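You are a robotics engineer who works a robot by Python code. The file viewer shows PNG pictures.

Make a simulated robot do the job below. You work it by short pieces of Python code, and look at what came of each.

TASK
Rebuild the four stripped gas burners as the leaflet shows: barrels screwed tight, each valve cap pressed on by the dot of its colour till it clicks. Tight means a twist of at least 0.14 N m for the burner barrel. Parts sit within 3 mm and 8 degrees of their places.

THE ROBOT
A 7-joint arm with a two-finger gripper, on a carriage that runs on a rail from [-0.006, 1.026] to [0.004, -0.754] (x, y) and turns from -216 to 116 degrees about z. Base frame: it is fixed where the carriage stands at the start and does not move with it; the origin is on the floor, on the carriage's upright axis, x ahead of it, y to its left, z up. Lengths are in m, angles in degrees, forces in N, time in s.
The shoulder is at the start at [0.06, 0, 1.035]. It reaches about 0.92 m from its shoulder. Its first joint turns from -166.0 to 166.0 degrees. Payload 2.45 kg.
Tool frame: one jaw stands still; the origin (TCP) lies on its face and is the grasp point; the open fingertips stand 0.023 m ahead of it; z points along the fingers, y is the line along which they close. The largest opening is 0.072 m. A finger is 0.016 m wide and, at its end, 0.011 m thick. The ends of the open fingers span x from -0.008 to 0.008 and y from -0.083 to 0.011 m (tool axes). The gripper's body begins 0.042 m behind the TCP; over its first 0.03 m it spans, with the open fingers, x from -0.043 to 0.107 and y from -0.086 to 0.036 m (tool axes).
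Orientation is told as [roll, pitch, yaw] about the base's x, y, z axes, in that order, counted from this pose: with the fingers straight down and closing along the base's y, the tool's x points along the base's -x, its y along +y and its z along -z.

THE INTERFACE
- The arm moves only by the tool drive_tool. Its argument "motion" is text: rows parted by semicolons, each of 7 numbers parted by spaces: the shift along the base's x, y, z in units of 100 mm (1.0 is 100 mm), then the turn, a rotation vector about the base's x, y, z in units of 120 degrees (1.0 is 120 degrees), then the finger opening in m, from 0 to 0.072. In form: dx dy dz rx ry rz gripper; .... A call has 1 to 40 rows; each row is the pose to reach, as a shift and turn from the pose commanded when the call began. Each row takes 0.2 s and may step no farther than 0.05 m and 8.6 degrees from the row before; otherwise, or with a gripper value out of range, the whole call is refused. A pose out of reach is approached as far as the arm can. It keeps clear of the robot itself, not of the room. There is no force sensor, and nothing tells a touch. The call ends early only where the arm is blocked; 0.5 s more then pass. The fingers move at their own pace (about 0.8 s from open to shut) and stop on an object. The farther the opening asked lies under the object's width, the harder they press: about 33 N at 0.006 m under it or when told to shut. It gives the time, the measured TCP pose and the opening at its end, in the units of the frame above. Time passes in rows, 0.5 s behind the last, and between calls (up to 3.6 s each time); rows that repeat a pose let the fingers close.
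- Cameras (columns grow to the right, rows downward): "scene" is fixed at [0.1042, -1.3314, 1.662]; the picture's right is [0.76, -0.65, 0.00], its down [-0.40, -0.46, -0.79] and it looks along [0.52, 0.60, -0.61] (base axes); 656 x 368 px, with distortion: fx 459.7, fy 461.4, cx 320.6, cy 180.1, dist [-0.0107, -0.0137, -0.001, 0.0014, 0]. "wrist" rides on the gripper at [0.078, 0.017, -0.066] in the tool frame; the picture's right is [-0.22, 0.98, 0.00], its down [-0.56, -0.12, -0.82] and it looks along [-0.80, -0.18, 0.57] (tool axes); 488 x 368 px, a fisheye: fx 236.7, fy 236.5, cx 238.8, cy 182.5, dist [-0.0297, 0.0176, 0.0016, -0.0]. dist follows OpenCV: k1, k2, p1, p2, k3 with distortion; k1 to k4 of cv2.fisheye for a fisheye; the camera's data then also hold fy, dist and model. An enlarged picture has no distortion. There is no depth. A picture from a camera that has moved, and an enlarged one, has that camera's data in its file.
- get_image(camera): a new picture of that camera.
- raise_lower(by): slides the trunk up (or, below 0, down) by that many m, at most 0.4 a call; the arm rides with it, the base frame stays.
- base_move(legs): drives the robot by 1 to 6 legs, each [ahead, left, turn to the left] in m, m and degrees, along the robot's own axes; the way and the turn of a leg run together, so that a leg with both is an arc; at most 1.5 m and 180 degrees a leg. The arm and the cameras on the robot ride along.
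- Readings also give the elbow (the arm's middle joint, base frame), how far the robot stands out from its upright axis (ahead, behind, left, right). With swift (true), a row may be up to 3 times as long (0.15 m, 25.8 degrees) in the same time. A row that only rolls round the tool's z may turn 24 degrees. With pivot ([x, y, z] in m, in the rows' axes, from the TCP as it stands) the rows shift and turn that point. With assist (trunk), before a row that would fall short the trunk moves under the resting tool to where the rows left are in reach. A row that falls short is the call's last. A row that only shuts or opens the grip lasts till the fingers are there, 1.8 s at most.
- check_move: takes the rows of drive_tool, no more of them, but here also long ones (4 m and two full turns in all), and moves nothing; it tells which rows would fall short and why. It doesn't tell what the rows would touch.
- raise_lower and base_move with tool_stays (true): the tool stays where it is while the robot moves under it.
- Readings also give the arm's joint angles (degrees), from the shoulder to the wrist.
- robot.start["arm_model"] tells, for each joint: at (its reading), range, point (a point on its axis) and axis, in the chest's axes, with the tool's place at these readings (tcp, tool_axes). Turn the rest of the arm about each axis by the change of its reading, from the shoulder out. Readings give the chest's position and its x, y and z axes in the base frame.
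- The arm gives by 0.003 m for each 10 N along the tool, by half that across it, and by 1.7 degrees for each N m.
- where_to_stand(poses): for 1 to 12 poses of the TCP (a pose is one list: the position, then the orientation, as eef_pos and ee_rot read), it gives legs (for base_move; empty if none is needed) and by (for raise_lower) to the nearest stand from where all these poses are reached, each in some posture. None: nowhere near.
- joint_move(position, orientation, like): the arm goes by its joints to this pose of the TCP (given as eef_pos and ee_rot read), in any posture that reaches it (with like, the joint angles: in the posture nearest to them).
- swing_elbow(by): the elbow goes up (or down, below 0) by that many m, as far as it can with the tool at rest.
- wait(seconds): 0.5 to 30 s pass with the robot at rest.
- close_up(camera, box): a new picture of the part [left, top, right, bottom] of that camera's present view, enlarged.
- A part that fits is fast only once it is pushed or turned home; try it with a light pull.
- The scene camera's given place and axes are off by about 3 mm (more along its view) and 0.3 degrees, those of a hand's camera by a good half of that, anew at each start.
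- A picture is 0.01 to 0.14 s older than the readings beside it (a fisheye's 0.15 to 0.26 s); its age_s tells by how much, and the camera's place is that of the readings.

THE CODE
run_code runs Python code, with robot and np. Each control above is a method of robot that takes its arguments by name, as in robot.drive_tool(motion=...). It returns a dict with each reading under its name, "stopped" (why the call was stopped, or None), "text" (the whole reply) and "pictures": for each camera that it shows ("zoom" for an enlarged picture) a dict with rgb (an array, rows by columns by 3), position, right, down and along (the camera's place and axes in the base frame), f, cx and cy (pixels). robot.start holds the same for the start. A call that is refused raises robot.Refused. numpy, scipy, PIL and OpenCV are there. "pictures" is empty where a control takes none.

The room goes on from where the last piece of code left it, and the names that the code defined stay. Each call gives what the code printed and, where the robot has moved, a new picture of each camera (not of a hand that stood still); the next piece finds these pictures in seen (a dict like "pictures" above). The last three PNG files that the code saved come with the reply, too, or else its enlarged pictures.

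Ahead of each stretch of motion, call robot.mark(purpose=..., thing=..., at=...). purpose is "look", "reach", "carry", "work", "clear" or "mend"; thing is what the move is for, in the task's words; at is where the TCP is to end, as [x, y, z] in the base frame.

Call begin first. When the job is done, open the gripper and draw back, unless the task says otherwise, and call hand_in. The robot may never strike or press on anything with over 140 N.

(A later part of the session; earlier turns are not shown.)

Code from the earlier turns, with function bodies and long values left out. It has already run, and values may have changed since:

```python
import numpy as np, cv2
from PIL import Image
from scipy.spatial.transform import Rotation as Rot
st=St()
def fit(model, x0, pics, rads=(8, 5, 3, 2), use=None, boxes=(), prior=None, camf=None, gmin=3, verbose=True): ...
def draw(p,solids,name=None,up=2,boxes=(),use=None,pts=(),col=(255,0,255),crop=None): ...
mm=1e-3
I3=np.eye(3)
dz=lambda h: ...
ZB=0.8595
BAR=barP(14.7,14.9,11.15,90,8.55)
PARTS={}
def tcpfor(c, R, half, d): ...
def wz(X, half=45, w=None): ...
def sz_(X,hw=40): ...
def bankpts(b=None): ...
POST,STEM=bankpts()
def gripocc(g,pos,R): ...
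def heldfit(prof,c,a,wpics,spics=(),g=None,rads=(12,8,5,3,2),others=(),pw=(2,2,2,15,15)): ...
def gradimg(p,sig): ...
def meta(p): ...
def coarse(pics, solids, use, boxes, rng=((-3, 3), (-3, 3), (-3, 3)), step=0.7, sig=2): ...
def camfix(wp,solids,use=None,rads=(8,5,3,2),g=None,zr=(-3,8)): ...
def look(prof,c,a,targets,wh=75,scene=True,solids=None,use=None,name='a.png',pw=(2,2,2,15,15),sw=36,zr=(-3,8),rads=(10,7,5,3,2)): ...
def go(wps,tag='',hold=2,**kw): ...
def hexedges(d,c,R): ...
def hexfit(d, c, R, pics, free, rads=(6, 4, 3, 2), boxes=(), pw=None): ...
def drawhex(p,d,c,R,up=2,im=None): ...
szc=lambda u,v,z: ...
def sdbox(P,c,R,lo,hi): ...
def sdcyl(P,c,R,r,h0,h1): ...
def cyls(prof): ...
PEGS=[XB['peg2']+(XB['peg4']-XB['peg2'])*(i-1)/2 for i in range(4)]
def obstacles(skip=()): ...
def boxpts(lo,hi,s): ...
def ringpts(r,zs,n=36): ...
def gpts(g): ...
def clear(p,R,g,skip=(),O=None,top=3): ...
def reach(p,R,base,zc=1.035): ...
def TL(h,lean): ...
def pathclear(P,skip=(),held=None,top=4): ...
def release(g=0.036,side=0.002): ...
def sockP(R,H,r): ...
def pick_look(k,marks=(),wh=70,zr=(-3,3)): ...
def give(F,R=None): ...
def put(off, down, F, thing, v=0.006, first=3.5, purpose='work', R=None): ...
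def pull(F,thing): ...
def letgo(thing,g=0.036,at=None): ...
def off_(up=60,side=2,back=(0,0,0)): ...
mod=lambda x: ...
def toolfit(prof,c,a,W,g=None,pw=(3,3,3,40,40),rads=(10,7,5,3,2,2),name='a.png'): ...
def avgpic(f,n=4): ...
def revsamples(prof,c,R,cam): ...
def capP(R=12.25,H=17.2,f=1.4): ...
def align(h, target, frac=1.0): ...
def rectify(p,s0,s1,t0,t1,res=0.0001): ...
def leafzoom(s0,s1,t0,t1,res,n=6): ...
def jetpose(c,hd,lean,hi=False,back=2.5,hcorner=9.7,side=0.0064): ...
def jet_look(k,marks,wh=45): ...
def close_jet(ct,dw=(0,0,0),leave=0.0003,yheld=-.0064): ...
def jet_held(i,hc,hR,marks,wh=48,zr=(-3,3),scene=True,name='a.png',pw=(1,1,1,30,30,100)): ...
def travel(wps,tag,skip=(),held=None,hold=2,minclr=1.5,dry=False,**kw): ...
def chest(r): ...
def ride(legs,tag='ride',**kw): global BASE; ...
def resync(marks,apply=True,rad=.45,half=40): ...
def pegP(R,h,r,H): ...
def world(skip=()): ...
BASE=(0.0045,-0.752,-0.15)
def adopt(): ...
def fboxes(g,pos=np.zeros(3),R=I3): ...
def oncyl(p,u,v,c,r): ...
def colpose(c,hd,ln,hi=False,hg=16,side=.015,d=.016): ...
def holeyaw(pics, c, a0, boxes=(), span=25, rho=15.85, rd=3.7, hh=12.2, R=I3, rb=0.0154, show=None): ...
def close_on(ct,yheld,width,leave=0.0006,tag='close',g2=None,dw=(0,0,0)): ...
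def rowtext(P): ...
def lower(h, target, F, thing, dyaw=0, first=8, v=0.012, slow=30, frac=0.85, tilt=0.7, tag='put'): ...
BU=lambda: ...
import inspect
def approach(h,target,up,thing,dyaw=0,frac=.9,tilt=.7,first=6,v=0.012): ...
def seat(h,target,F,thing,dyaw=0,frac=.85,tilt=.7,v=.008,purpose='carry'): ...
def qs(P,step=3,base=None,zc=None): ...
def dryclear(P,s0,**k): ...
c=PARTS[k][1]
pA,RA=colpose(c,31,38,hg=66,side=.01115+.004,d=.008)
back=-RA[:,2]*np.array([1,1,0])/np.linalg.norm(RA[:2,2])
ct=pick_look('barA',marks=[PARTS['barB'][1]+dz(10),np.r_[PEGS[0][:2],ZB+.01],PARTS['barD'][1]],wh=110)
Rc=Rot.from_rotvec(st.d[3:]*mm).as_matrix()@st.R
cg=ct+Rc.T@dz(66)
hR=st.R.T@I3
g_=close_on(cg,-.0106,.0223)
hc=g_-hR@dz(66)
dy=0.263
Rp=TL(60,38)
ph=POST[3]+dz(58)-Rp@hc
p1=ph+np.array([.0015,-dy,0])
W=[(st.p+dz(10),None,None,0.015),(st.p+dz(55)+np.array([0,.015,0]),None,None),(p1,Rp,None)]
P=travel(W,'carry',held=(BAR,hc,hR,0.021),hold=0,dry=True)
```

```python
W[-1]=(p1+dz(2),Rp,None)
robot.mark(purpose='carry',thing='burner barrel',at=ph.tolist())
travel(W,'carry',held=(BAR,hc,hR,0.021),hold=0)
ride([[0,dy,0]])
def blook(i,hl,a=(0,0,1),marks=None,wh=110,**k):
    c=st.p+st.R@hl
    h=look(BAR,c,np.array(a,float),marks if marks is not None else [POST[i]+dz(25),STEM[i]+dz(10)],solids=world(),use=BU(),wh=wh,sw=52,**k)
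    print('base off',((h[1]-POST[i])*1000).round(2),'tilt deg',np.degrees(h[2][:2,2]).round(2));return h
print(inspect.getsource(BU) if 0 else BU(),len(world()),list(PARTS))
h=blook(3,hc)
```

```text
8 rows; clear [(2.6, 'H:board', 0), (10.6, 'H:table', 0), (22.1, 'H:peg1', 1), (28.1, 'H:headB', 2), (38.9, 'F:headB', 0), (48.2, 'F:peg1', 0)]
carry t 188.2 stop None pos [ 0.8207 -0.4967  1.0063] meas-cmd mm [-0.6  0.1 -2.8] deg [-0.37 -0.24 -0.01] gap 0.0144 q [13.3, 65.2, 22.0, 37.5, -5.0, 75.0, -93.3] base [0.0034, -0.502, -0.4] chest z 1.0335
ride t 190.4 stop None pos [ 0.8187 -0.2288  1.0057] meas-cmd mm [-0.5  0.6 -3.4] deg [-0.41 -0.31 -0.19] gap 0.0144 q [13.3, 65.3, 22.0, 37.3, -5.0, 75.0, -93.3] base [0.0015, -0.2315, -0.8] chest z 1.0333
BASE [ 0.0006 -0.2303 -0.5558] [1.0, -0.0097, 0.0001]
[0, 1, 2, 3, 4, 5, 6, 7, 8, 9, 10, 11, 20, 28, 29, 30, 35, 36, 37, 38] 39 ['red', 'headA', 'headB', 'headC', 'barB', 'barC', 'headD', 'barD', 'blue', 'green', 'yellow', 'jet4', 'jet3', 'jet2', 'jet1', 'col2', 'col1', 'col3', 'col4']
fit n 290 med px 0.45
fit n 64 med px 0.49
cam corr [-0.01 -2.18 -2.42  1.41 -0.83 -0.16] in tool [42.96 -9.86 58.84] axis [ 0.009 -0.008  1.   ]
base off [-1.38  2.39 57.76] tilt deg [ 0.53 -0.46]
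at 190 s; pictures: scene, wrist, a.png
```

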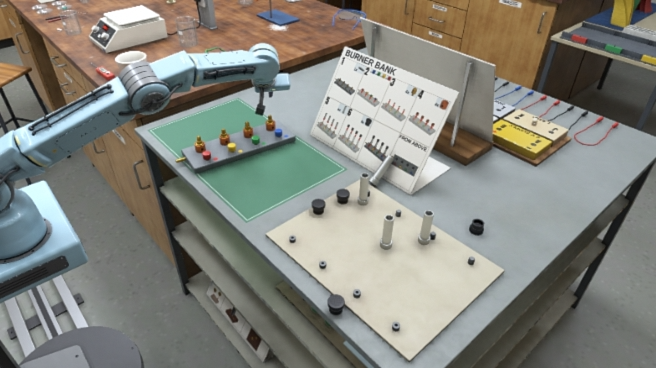

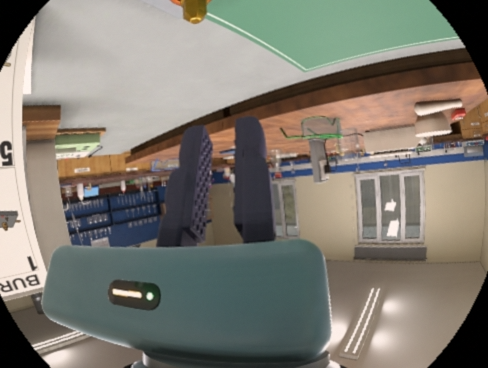

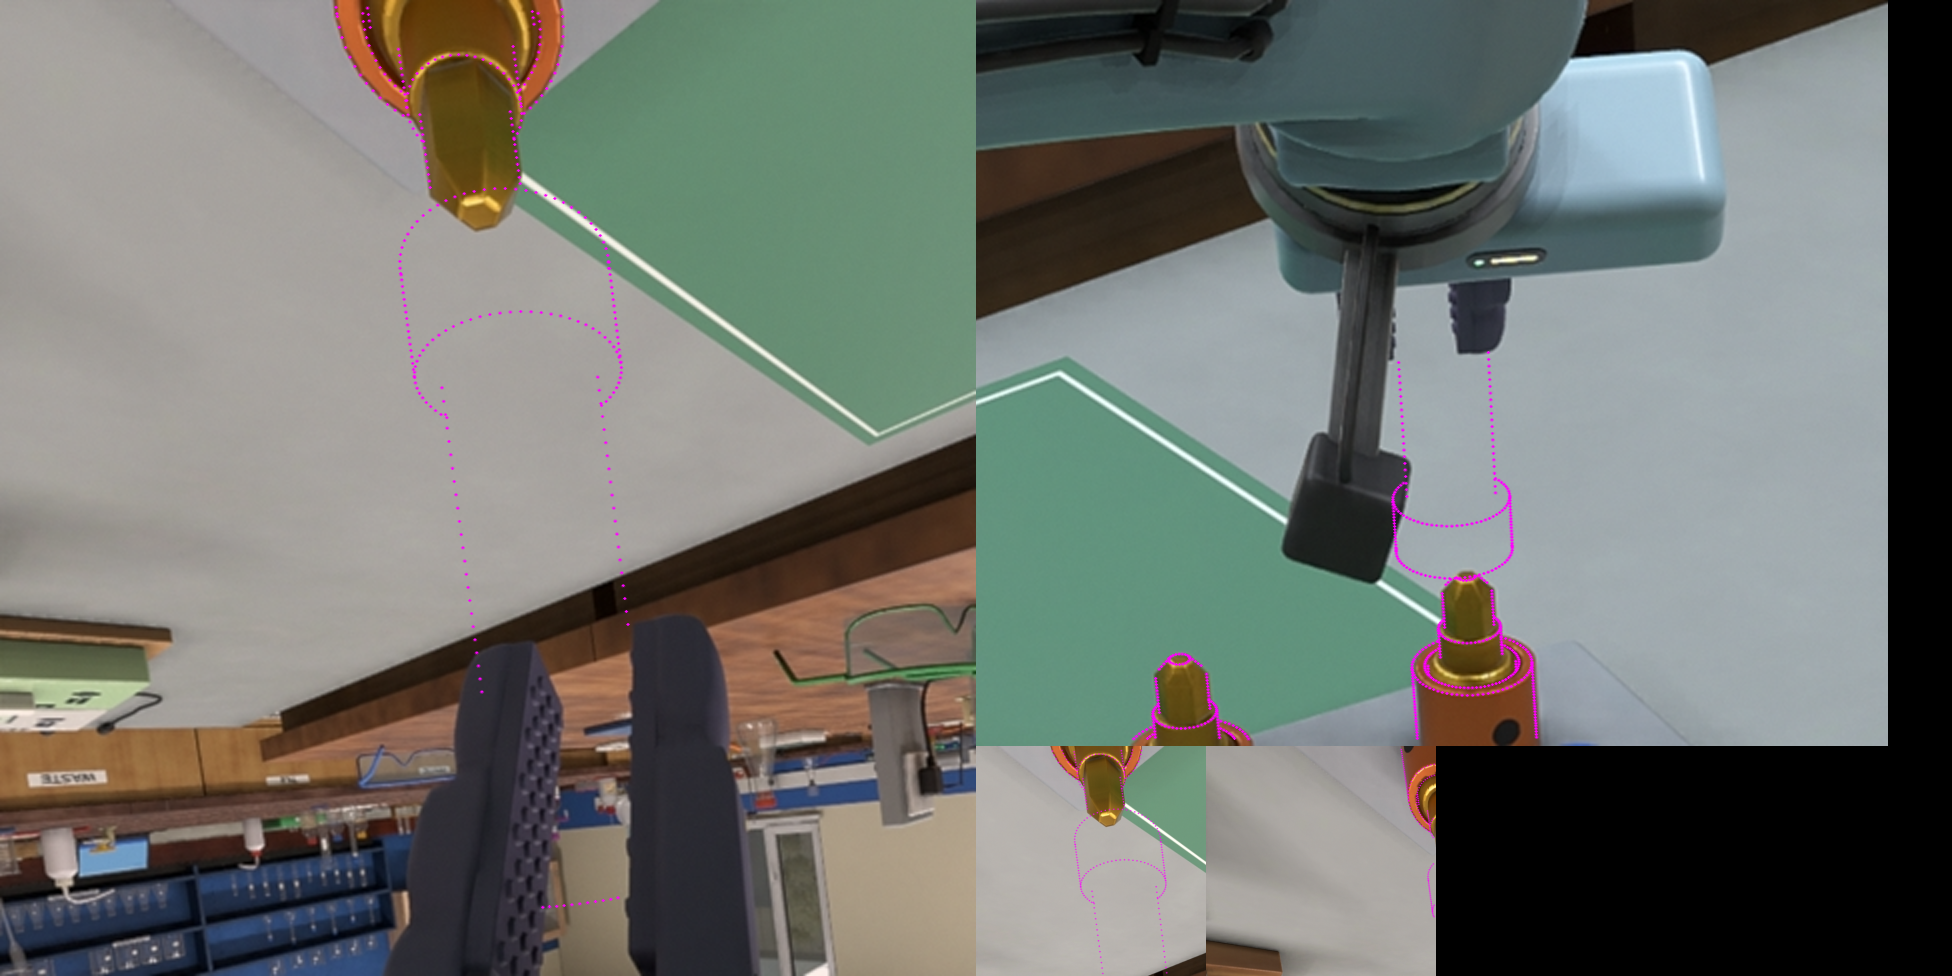

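```python
cA=np.array([0.8153,-0.7039,ZB])
S=avgpic(lambda:sz_(cA+dz(45),50),3)
draw(S,world()+[(BAR,cA,I3)],'a.png',up=2)
Image.fromarray(cv2.resize(S['rgb'],None,fx=2,fy=2,interpolation=cv2.INTER_CUBIC)).save('b.png')
```

```text
at 190 s; pictures: a.png, b.png
```

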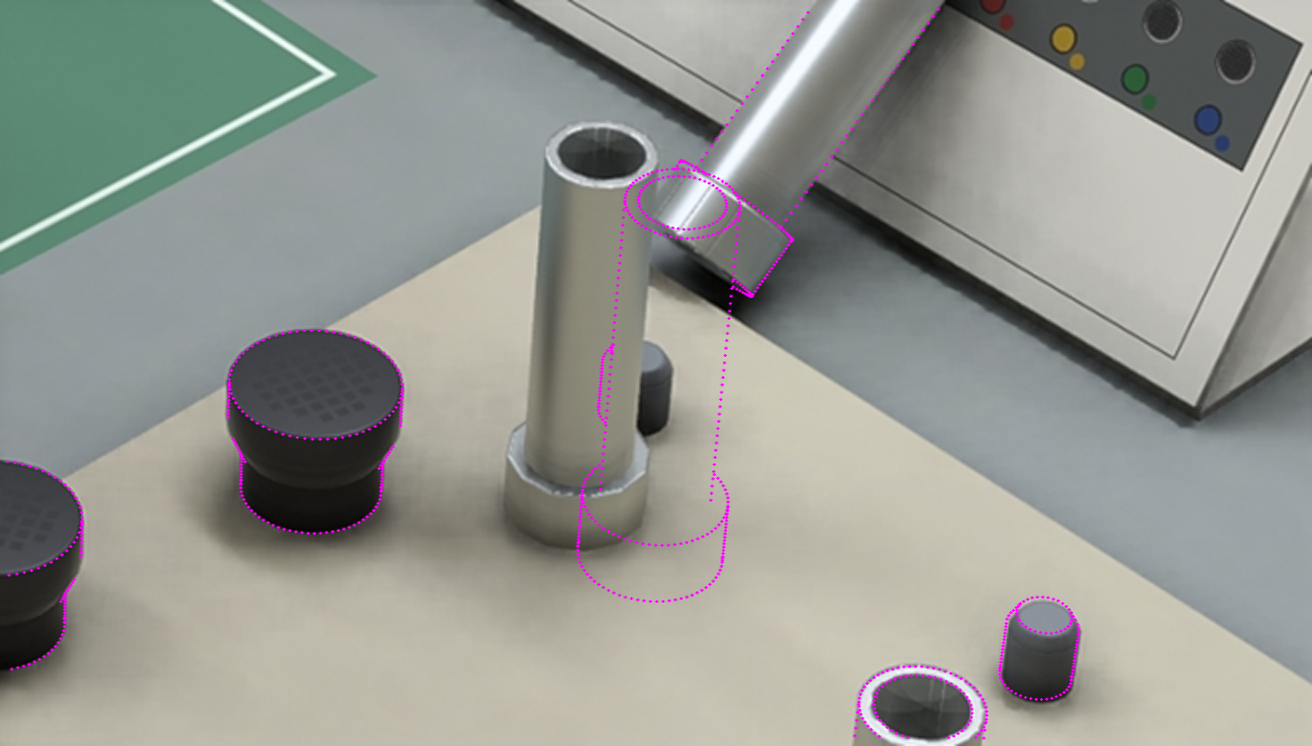

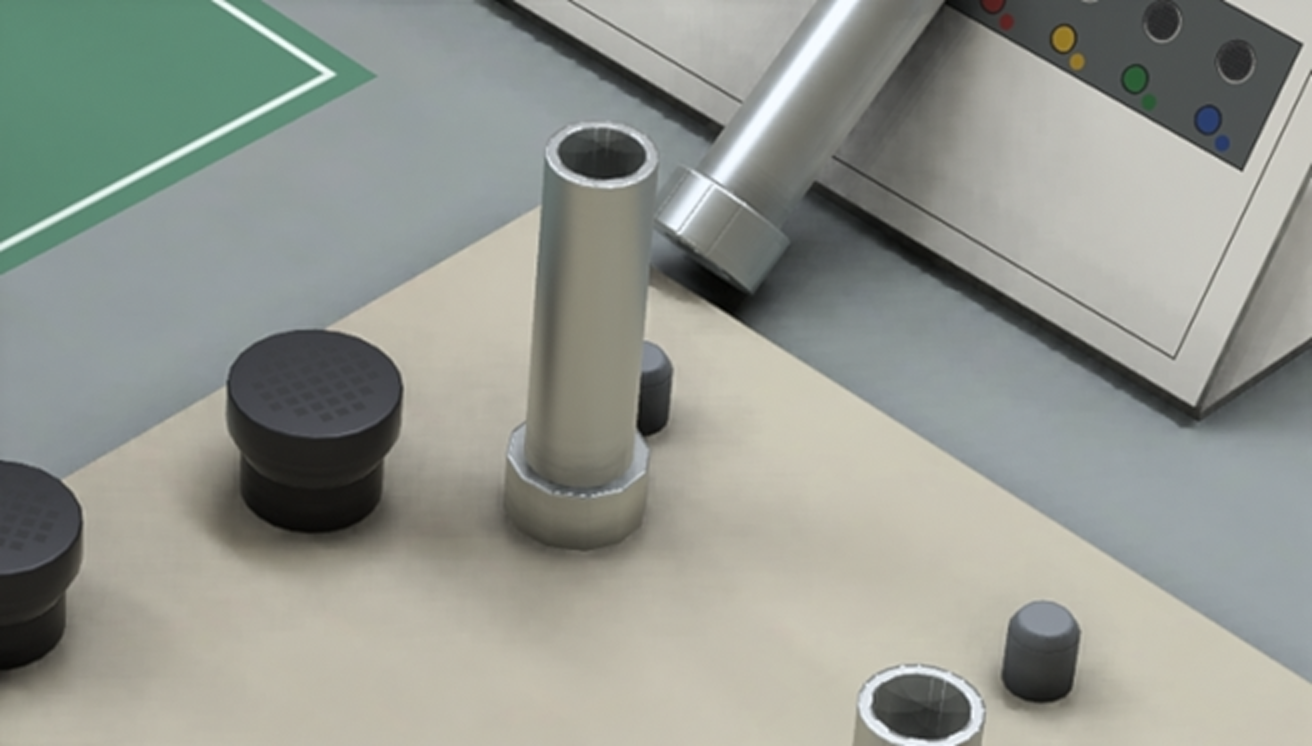

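```python
print([repr(x[2]) for x in P],repr(st.g))
mod=lambda x:[(BAR,np.r_[cA[:2]+x[:2]*mm,ZB],I3)]
x=fit(mod,np.array([-1.,22]),[S],(14,8,5,3,2));print(x);cA2=mod(x)[0][1]
draw(S,world()+mod(x),'a.png',up=2)
print(st.last['text'])
```

```text
['np.float64(0.0148)', 'np.float64(0.0148)', 'np.float64(0.0148)', 'np.float64(0.0148)', 'np.float64(0.0148)', 'np.float64(0.0148)', 'np.float64(0.0148)', '0.0148'] 0.0148
fit n 315 med px 0.29
[-0.77413169 21.14409534]
t: 190.4
eef_pos: [0.8187, -0.2288, 1.0057]
ee_rot: [-0.6, -37.8, 60.1]
finger_gap: 0.0144
joint angles: [13.3, 65.3, 22.0, 37.3, -5.0, 75.0, -93.3]
elbow: [0.4367, -0.3103, 1.17]
trunk travel left (down, up): [-0.517, 0.073]
robot x, y, heading: [0.0015, -0.2315, -0.8]
stands out: [0.881, 0.228, 1.468, 0.735]
chest position: [0.0006, -0.2303, 1.0333]
chest axes: [[1.0, -0.0097, 0.0001], [0.0097, 1.0, 0.0], [-0.0001, 0.0, 1.0]]
at 190 s; pictures: a.png
```

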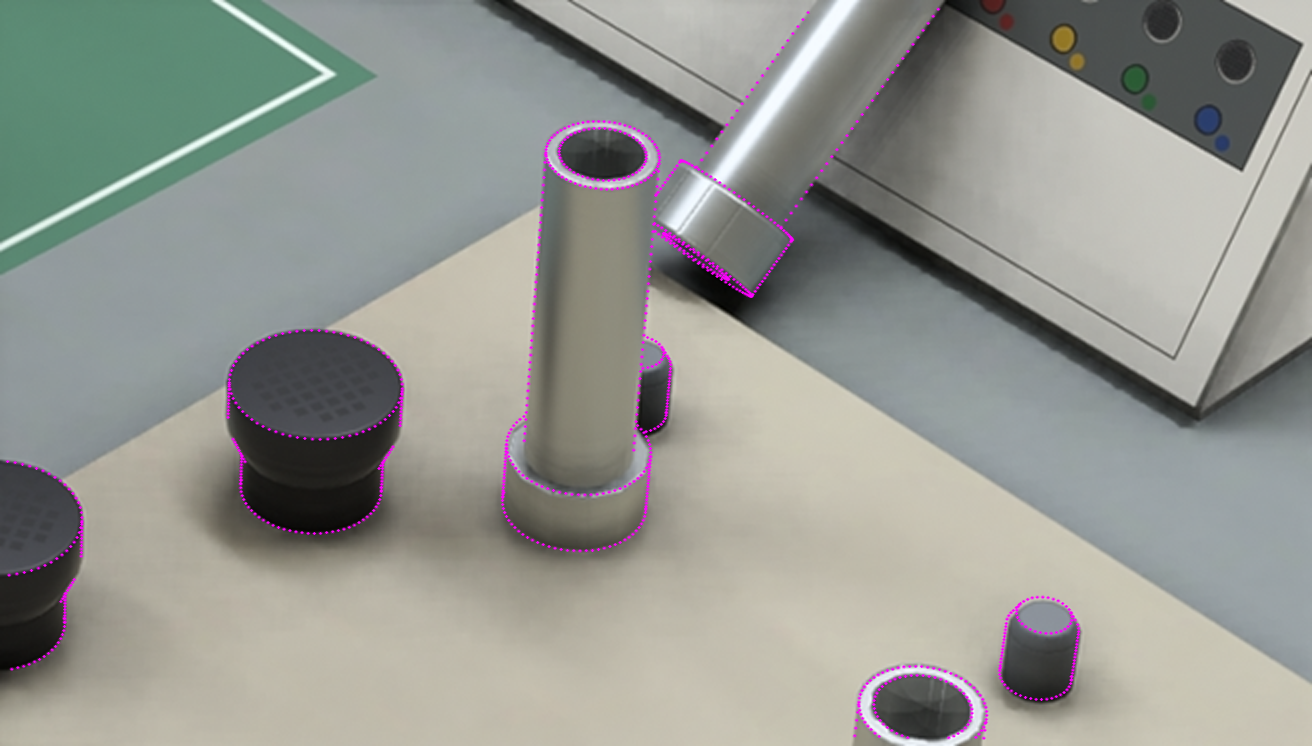

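```python
PARTS['barA']=(BAR,cA2.copy(),I3);c=cA2
adopt()
pA=tcpfor(c+dz(60),st.R,.01115+.004,.008);print(pA,st.p,clear(pA,st.R,.037,top=5))
dy2=pA[1]-st.p[1];print(dy2)
robot.mark(purpose='mend',thing='burner barrel',at=pA.tolist())
ride([[0,dy2,0]])
ct=pick_look('barA',marks=[PARTS['headB'][1]+dz(14),np.r_[PEGS[0][:2],ZB+.01],PARTS['barD'][1]],wh=110)
print(st.p+st.d[:3]*mm-pA)
```

```text
[ 0.79894725 -0.67942608  0.92580409] [ 0.81923132 -0.23154679  1.00669797] [(4.0, 'F:barA'), (18.0, 'F:headB'), (19.7, 'B:barA'), (27.6, 'B:barB'), (32.8, 'F:peg1')]
-0.4478792847294404
ride t 193.4 stop None pos [ 0.8216 -0.6798  1.0068] meas-cmd mm [1.1 2.2 0.1] deg [-0.37 -0.24 -0.08] gap 0.0144 q [13.3, 65.3, 22.0, 37.2, -5.0, 75.1, -93.3] base [0.0024, -0.6843, -0.3] chest z 1.033
BASE [ 0.0019 -0.6829 -0.4068] [1.0, -0.0071, 0.0002]
fit n 1188 med px 0.39
cam corr [ 1.02  1.09  0.18 -5.83 -7.82 -2.54] base in tool [ 94.59   6.88 113.13]
[ 0.02260406 -0.00149814  0.08107468]
at 193 s; pictures: scene, wrist, a.png
```

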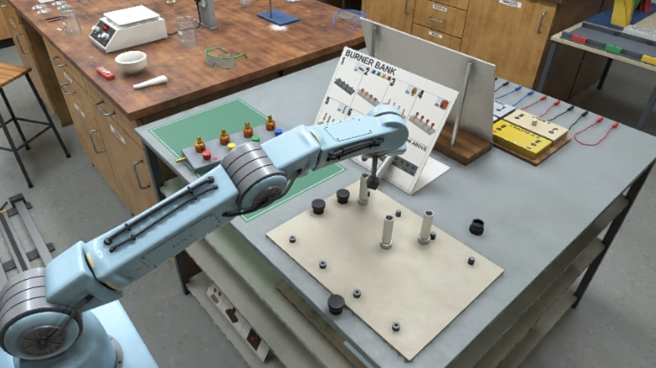

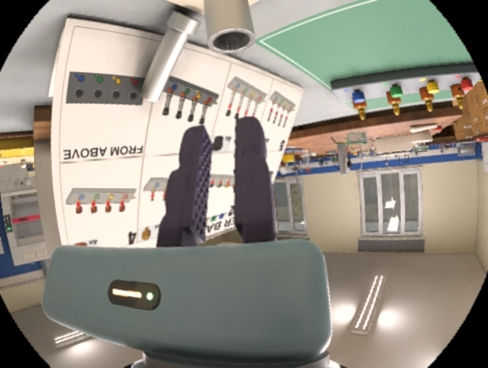

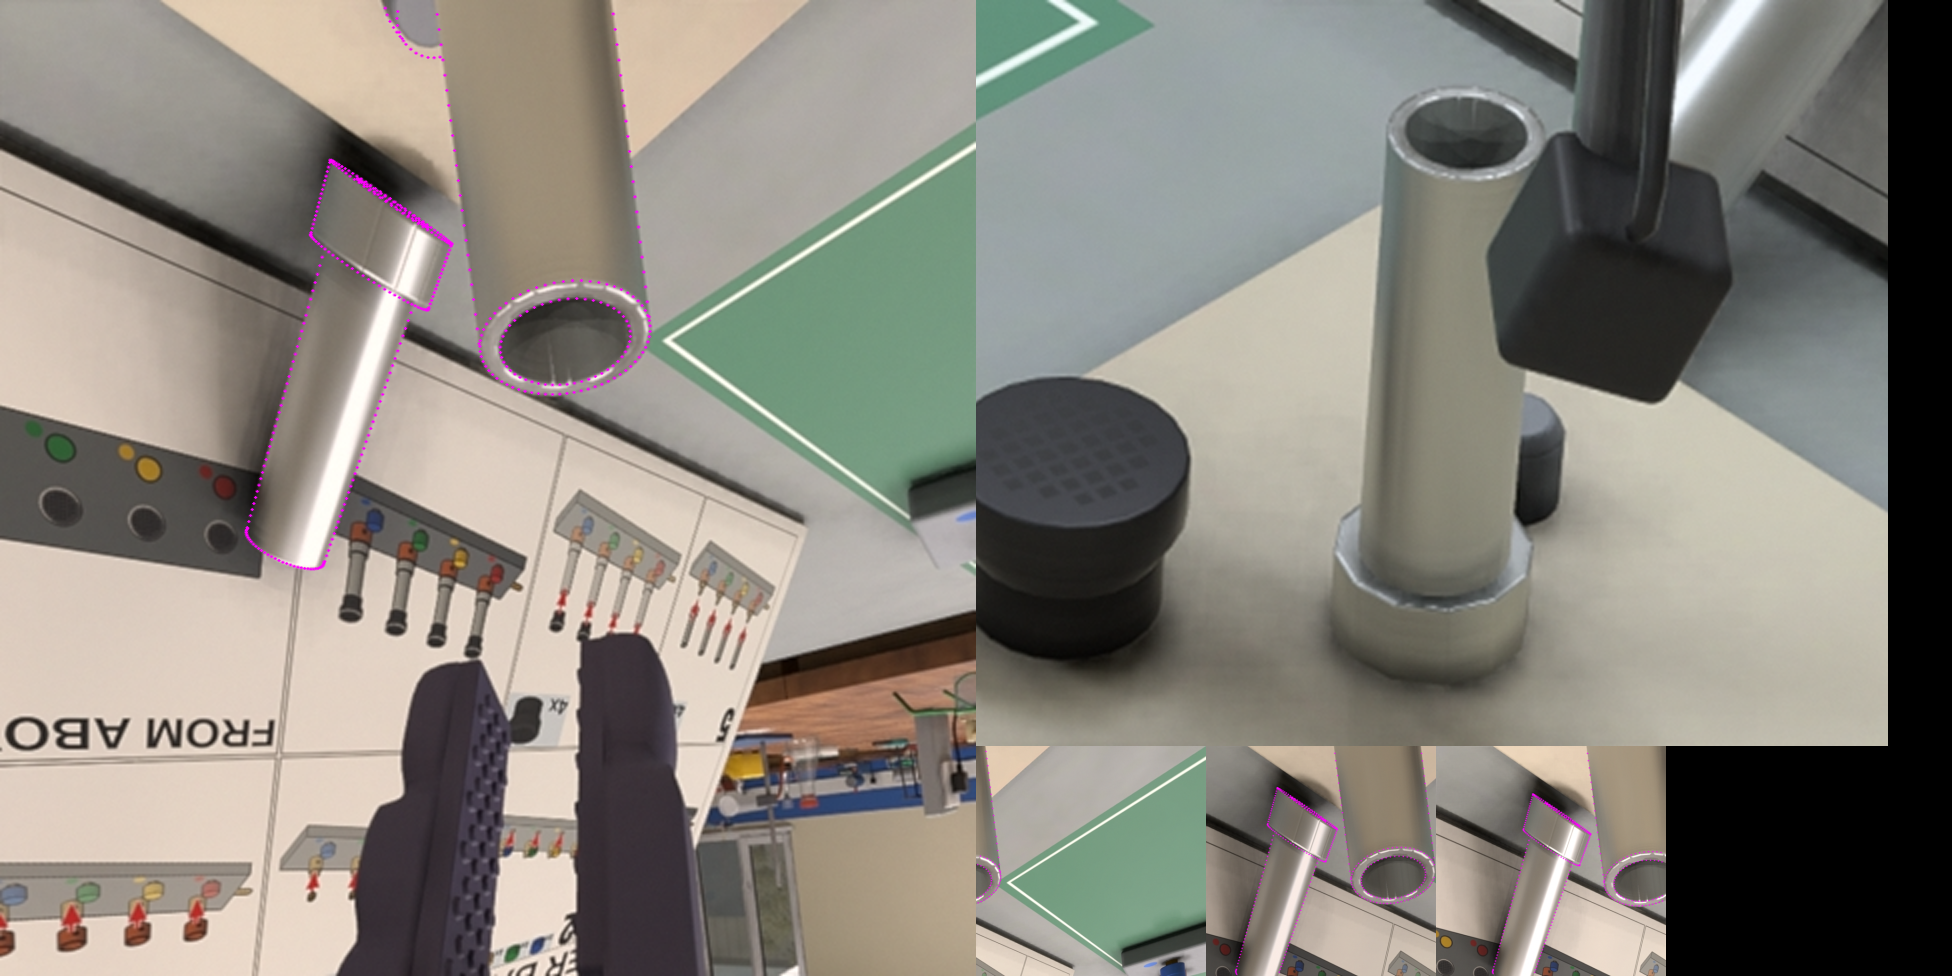

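```python
adopt()
pA=tcpfor(c+dz(60),st.R,.01115+.0035,.008)
W=[(pA+dz(66),None,.037,.014),(pA+dz(15),None,None,.022),(pA,None,None,.012)]
robot.mark(purpose='mend',thing='burner barrel',at=pA.tolist())
travel(W,'down',minclr=1,hold=3,blend=.008)
ct=pick_look('barA',marks=[PARTS['headB'][1]+dz(14),np.r_[PEGS[0][:2],ZB+.01],PARTS['barD'][1]],wh=110)
Rc=Rot.from_rotvec(st.d[3:]*mm).as_matrix()@st.R
cg=ct+Rc.T@dz(60);print('grip point in tool',cg*1000)
```

```text
10 rows; clear [(3.5, 'F:barA', 3), (18.3, 'F:headB', 6), (19.7, 'B:barA', 6), (26.8, 'B:barB', 4), (32.8, 'F:peg1', 6), (43.3, 'F:board', 6)]
down t 196.1 stop None pos [ 0.7989 -0.6783  0.9243] meas-cmd mm [-0.5  1.4 -1.5] deg [-0.37 -0.24 -0.08] gap 0.0364 q [17.0, 65.3, 25.2, 54.1, 0.9, 57.3, -94.0] base [0.0024, -0.6847, -0.3] chest z 1.033
fit n 991 med px 0.41
cam corr [ 0.89  0.52 -0.22 -9.74 -7.02 -2.44] base in tool [ 37.07 -13.11  54.67]
grip point in tool [  0.36625297 -13.77109316   7.21545785]
at 196 s; pictures: scene, wrist, a.png
```

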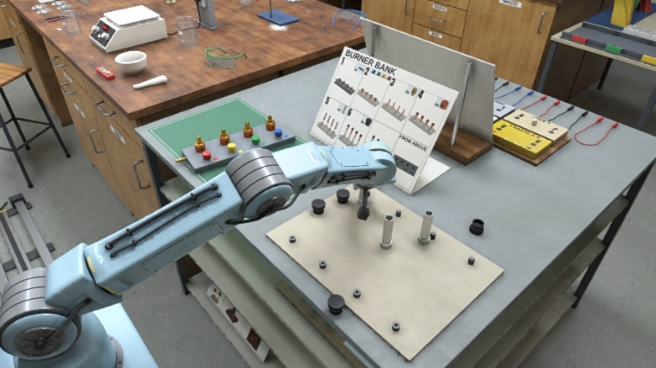

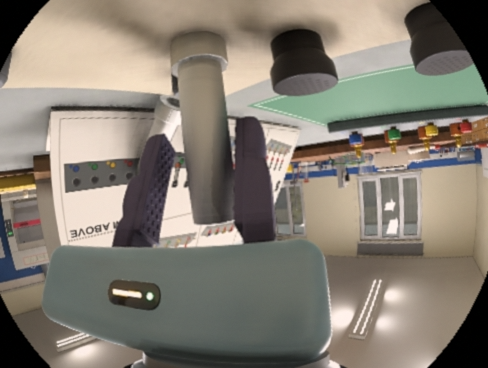

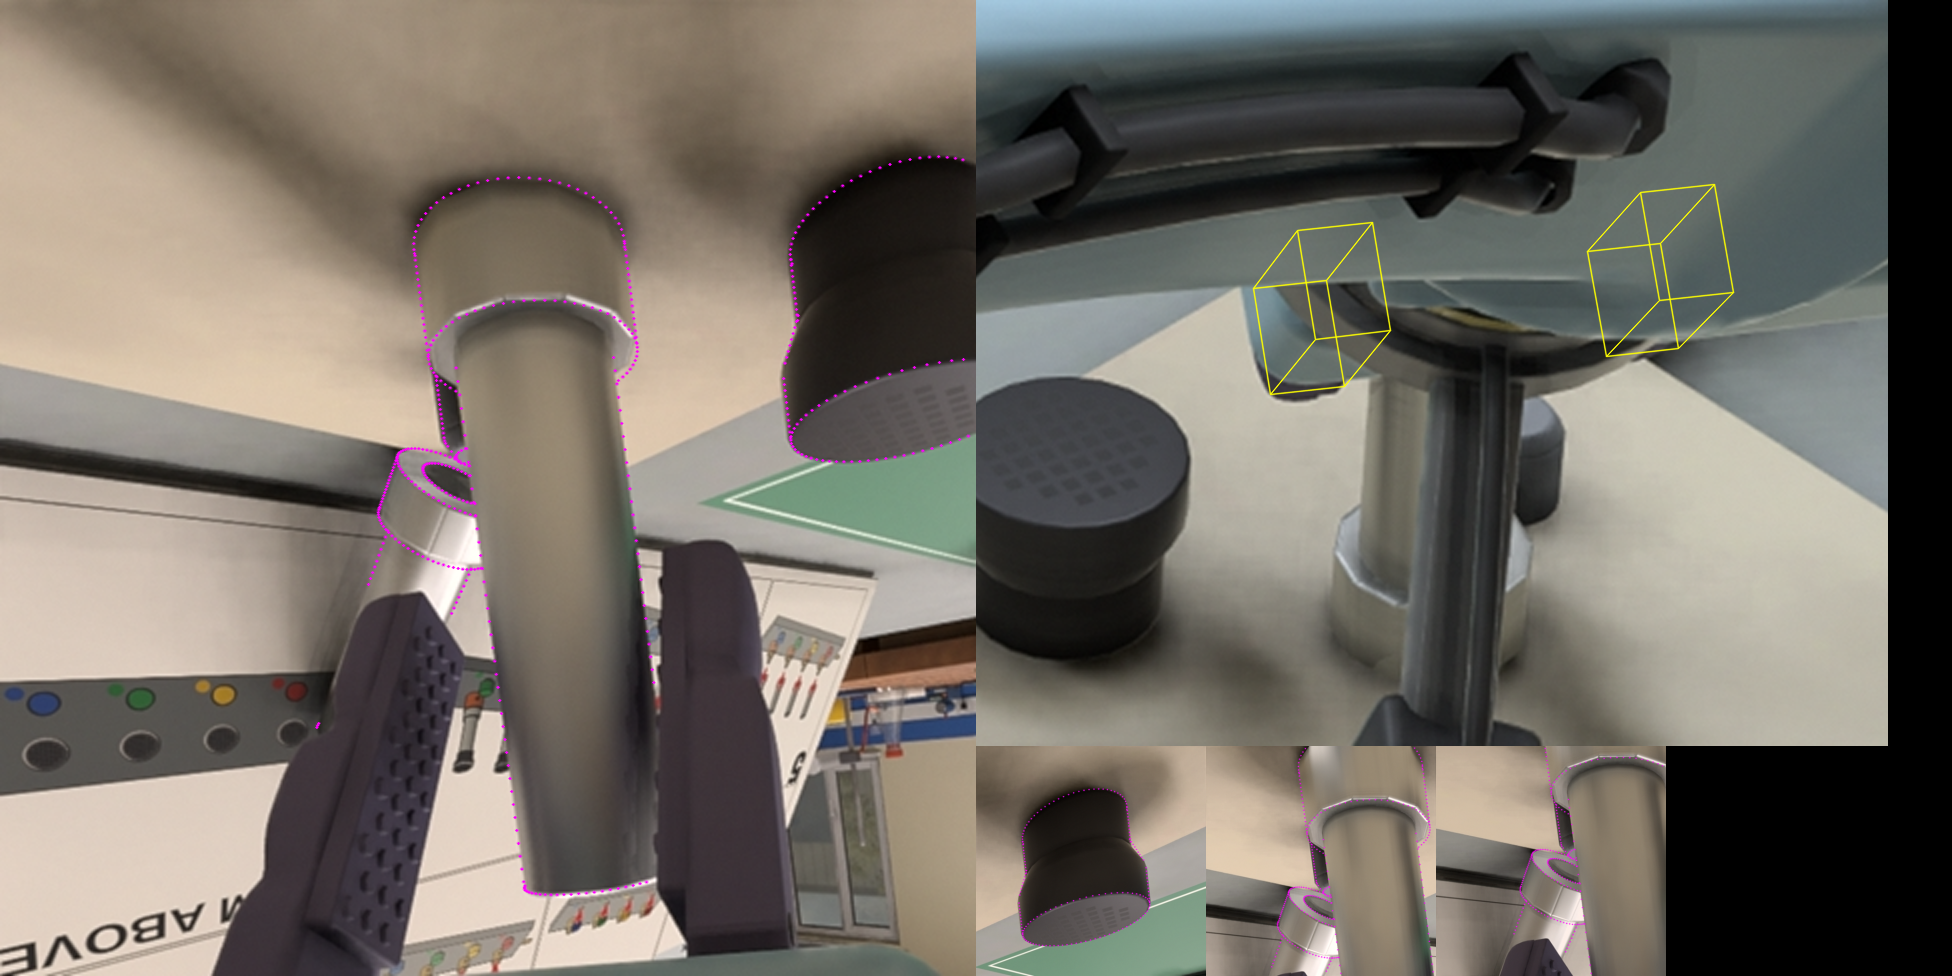

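```python
adopt();hR=st.R.T@I3
robot.mark(purpose='mend',thing='burner barrel',at=st.p.tolist())
g_=close_on(cg,-.0106,.0223,g2=0.0);hc=g_-hR@dz(60);print(hc,st.last['finger_gap'])
W0=wz(st.p+st.R@hc+dz(45),110);h0=toolfit(BAR,hc,hR[:,2],W0,name=None)
robot.mark(purpose='carry',thing='burner barrel',at=(POST[3]+dz(58)-st.R@hc).tolist())
go([(st.p+dz(12),None,None,.006)],'lift',hold=1)
W1=wz(st.p+st.R@hc+dz(45),110);h1=toolfit(BAR,hc,hR[:,2],W1)
```

```text
close t 196.8 stop None pos [ 0.8031 -0.6792  0.9232] meas-cmd mm [ 0.6  1.3 -2.4] deg [-0.33 -0.17  0.08] gap 0.0211 q [16.9, 65.7, 25.0, 52.9, 0.6, 58.3, -94.1] base [0.0024, -0.6847, -0.3] chest z 1.0331
[ 0.03730594 -0.0106      0.0544961 ] 0.0211
fit n 184 med px 0.31
tool frame [ 37.33 -11.    54.85] [-0.599 -0.001 -0.801]
lift t 198.0 stop None pos [ 0.8023 -0.6789  0.9363] meas-cmd mm [-0.2  1.6 -1.3] deg [-0.37 -0.24 -0.28] gap 0.0211 q [16.8, 64.7, 24.9, 52.8, 0.2, 59.4, -93.7] base [0.0024, -0.6847, -0.3] chest z 1.033
fit n 194 med px 0.26
tool frame [ 37.37 -10.83  54.85] [-0.601  0.    -0.799]
at 198 s; pictures: scene, wrist, a.png
```

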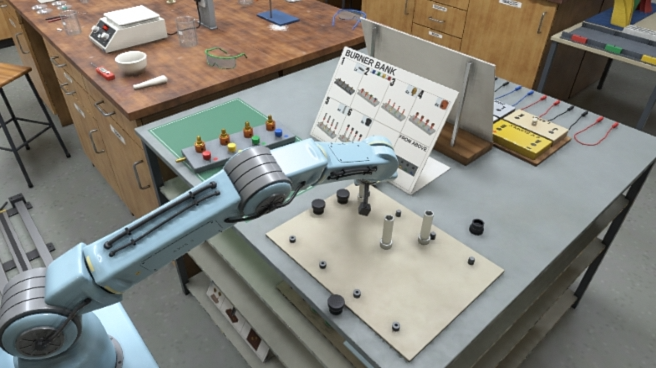

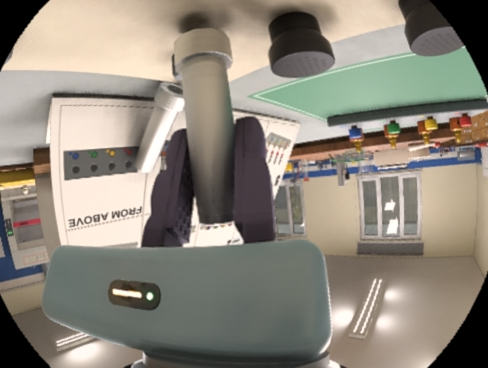

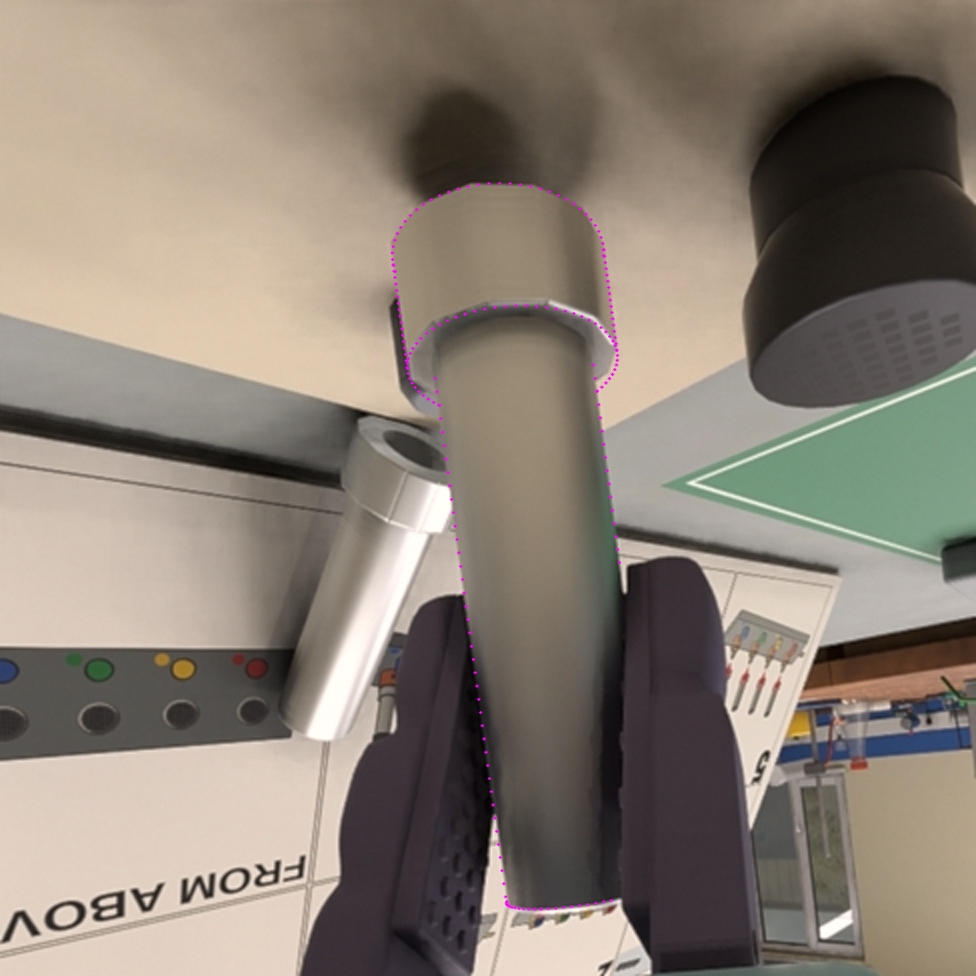

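```python
del PARTS['barA'];hc=h1[1].copy();hR=h1[2]
ph=POST[3]+dz(59)-st.R@hc;dy=ph[1]-st.p[1];p1=ph+np.array([.0016,-dy,0]);print(reach(p1,st.R,BASE),dy)
travel([(st.p+dz(25),None,None,.02),(p1,None,None,.025)],'lift',held=(BAR,hc,hR,0.021),hold=0)
assert st.last['finger_gap']>.019
ride([[0,dy-.004,0]])
print(st.last['finger_gap'])
h=blook(3,hc)
```

```text
0.7174 0.44531981842639906
5 rows; clear [(12.3, 'H:peg1', 0), (14.2, 'H:board', 0), (21.6, 'H:headB', 0), (22.2, 'H:table', 0), (24.9, 'B:barB', 0), (32.2, 'F:headB', 0)]
lift t 199.4 stop None pos [ 0.8188 -0.6793  0.9997] meas-cmd mm [-1.6  1.2 -1.6] deg [-0.33 -0.17 -0.12] gap 0.0211 q [13.8, 64.7, 22.6, 39.8, -4.5, 73.0, -93.0] base [0.0024, -0.6847, -0.3] chest z 1.033
ride t 202.2 stop None pos [ 0.8162 -0.2415  1.001 ] meas-cmd mm [-3.   3.3 -0.3] deg [-0.37 -0.24 -0.23] gap 0.0211 q [13.9, 64.6, 22.7, 40.0, -4.5, 72.8, -93.0] base [0.0017, -0.25, -0.4] chest z 1.0339
BASE [ 0.0009 -0.2484 -0.3552] [1.0, -0.0062, -0.0001]
0.0211
fit n 440 med px 0.41
fit n 321 med px 0.4
cam corr [-2.71  2.75 -0.4  -1.09 -0.95  0.44] in tool [ 37.38 -10.96  54.93] axis [-0.009 -0.014  1.   ]
base off [-2.18 -6.95 58.53] tilt deg [-0.53 -0.82]
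at 202 s; pictures: scene, wrist, a.png
```

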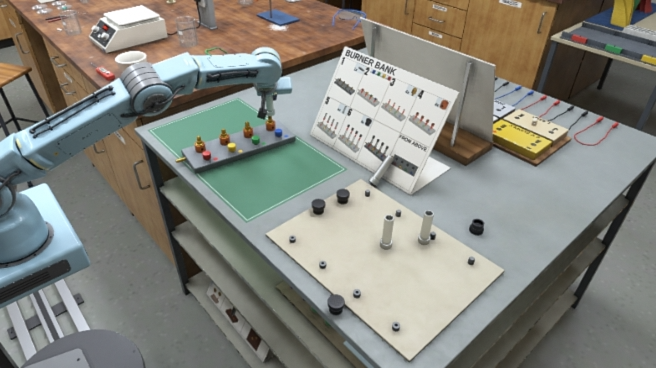

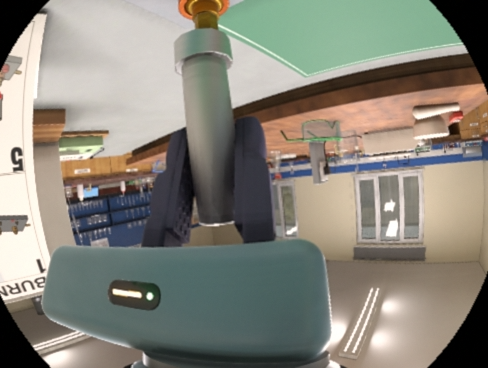

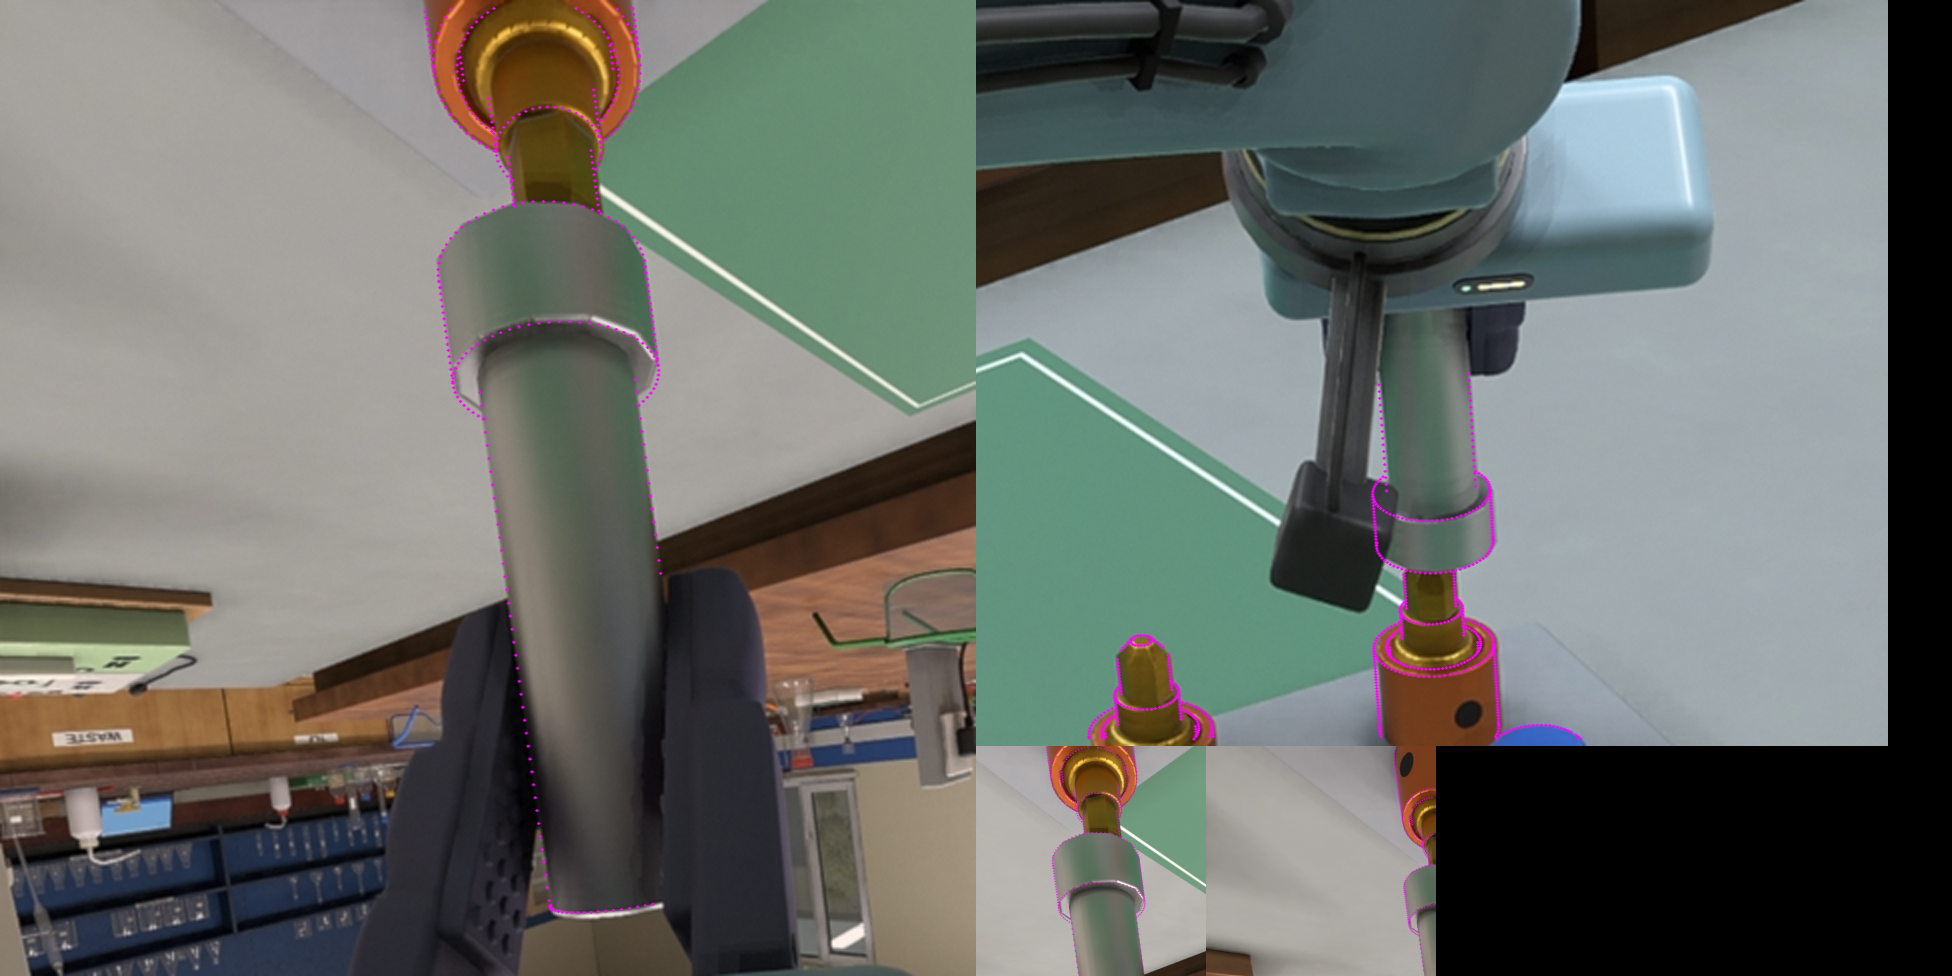

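```python
hl=approach(h,POST[3],39,'burner barrel',frac=.93,tilt=.8,first=3,v=.008)
h=blook(3,hl)
```

```text
approach t 204.2 stop None pos [ 0.8175 -0.2355  0.9804] meas-cmd mm [-1.5 -0.6 -1.1] deg [-0.2  -0.3  -0.17] gap 0.0211 q [13.1, 65.9, 22.4, 40.2, -4.4, 71.2, -92.4] base [0.0016, -0.2495, -0.3] chest z 1.0336
fit n 453 med px 0.28
fit n 321 med px 0.27
cam corr [-0.39 -0.94  1.23 -2.23 -0.46  3.71] in tool [ 37.36 -10.61  55.09] axis [-0.006 -0.005  1.   ]
base off [-0.78 -1.15 40.12] tilt deg [-0.34 -0.31]
at 204 s; pictures: scene, wrist, a.png
```

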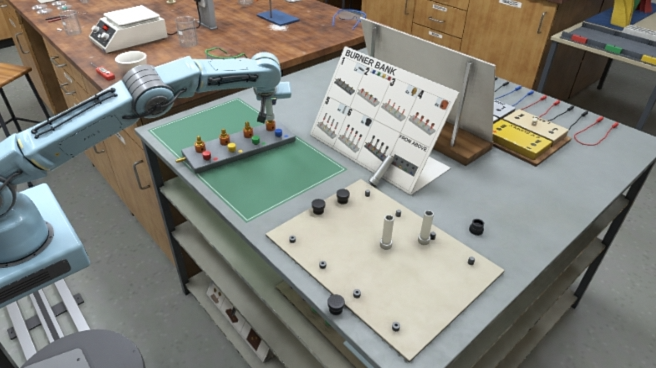

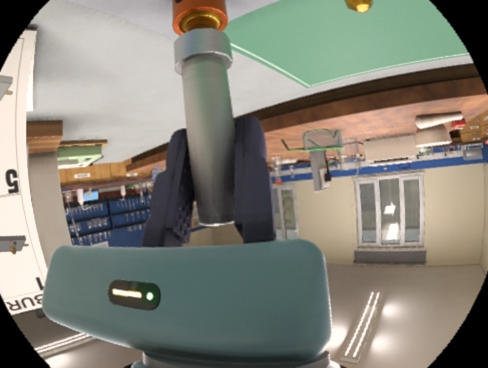

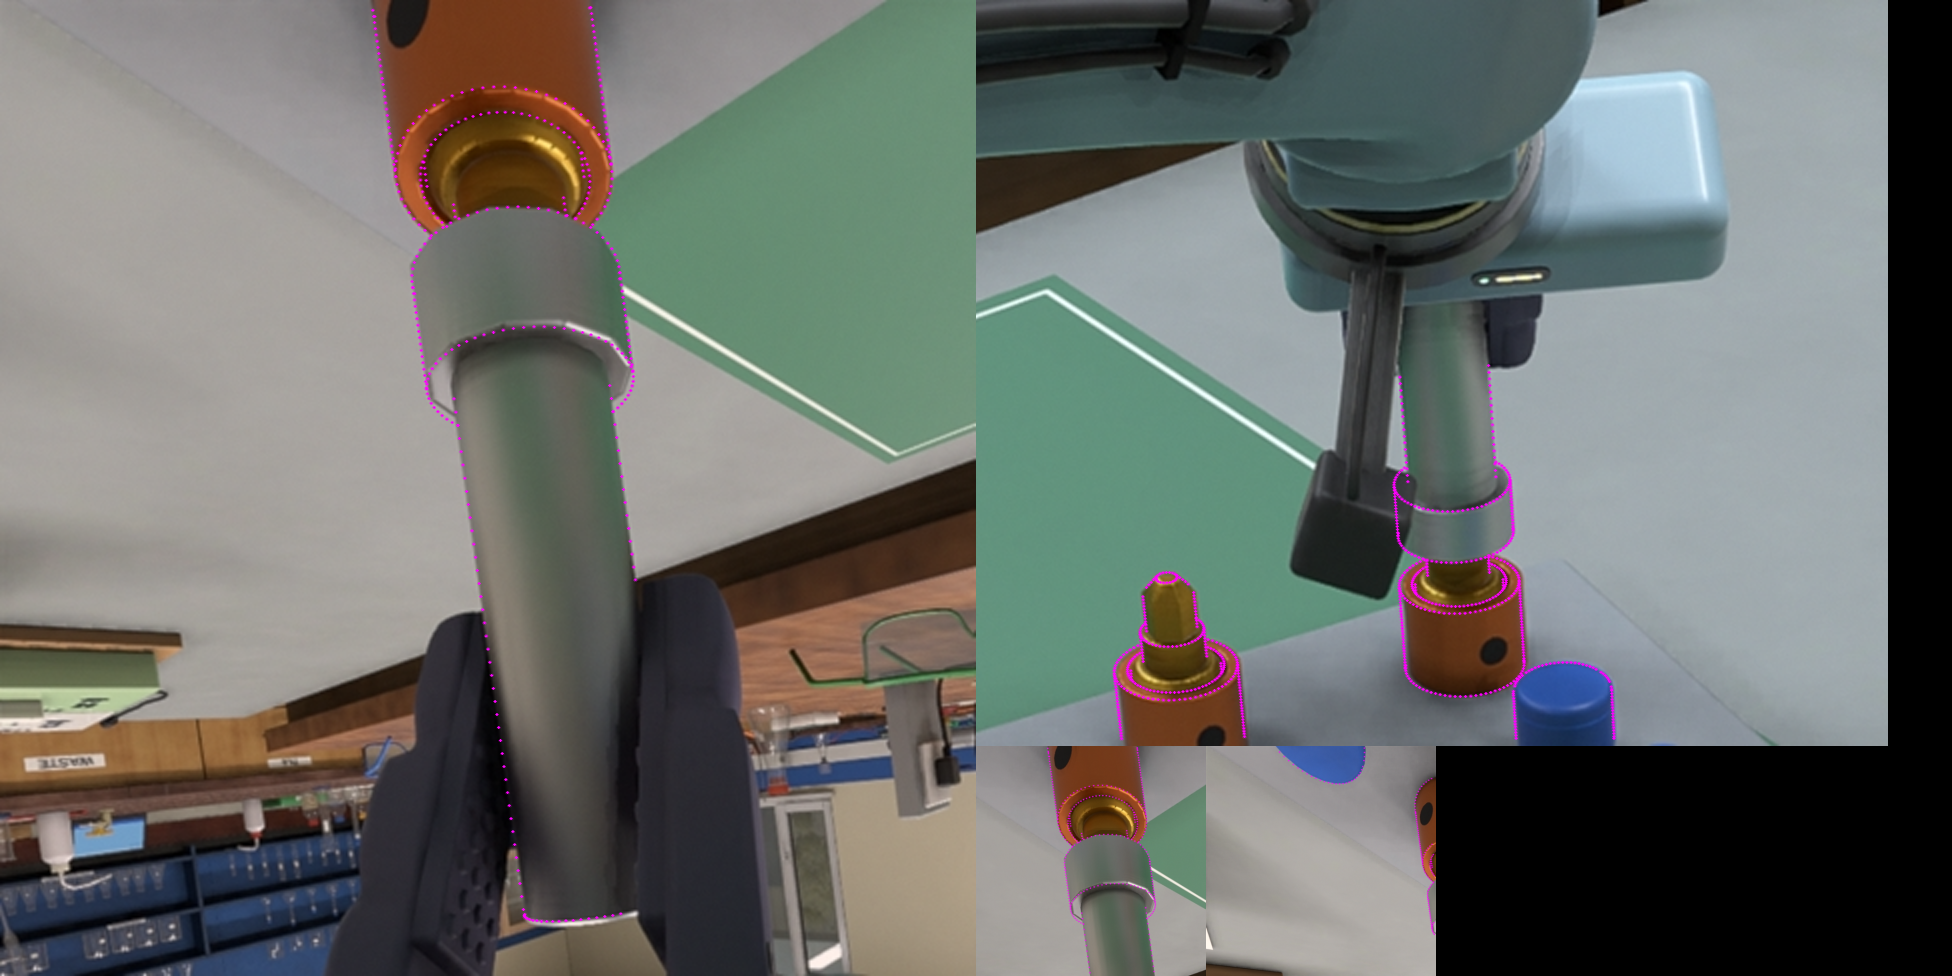

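```python
st.d[:3]*=0.5
h=(h[0],st.p+st.d[:3]*mm+st.R@st.hc,h[2]);print((h[1]-POST[3])*1000)
hl=approach(h,POST[3],31,'burner barrel',frac=.9,tilt=.7,first=2,v=.003)
h=blook(3,hl)
```

```text
[-0.58883196 -0.68549466 39.50181836]
approach t 205.4 stop None pos [ 0.8186 -0.2342  0.9775] meas-cmd mm [-1.   0.3  3.9] deg [ 0.06 -0.48 -0.11] gap 0.0211 q [13.1, 66.5, 22.5, 39.9, -4.4, 71.1, -92.6] base [0.0016, -0.2495, -0.3] chest z 1.0337
fit n 416 med px 0.29
fit n 323 med px 0.36
cam corr [-0.92 -1.1   3.76 -0.24 -1.53  3.89] in tool [ 37.21 -10.59  54.98] axis [0.002 0.001 1.   ]
base off [-0.98 -1.11 34.94] tilt deg [0.13 0.04]
at 205 s; pictures: scene, wrist, a.png
```

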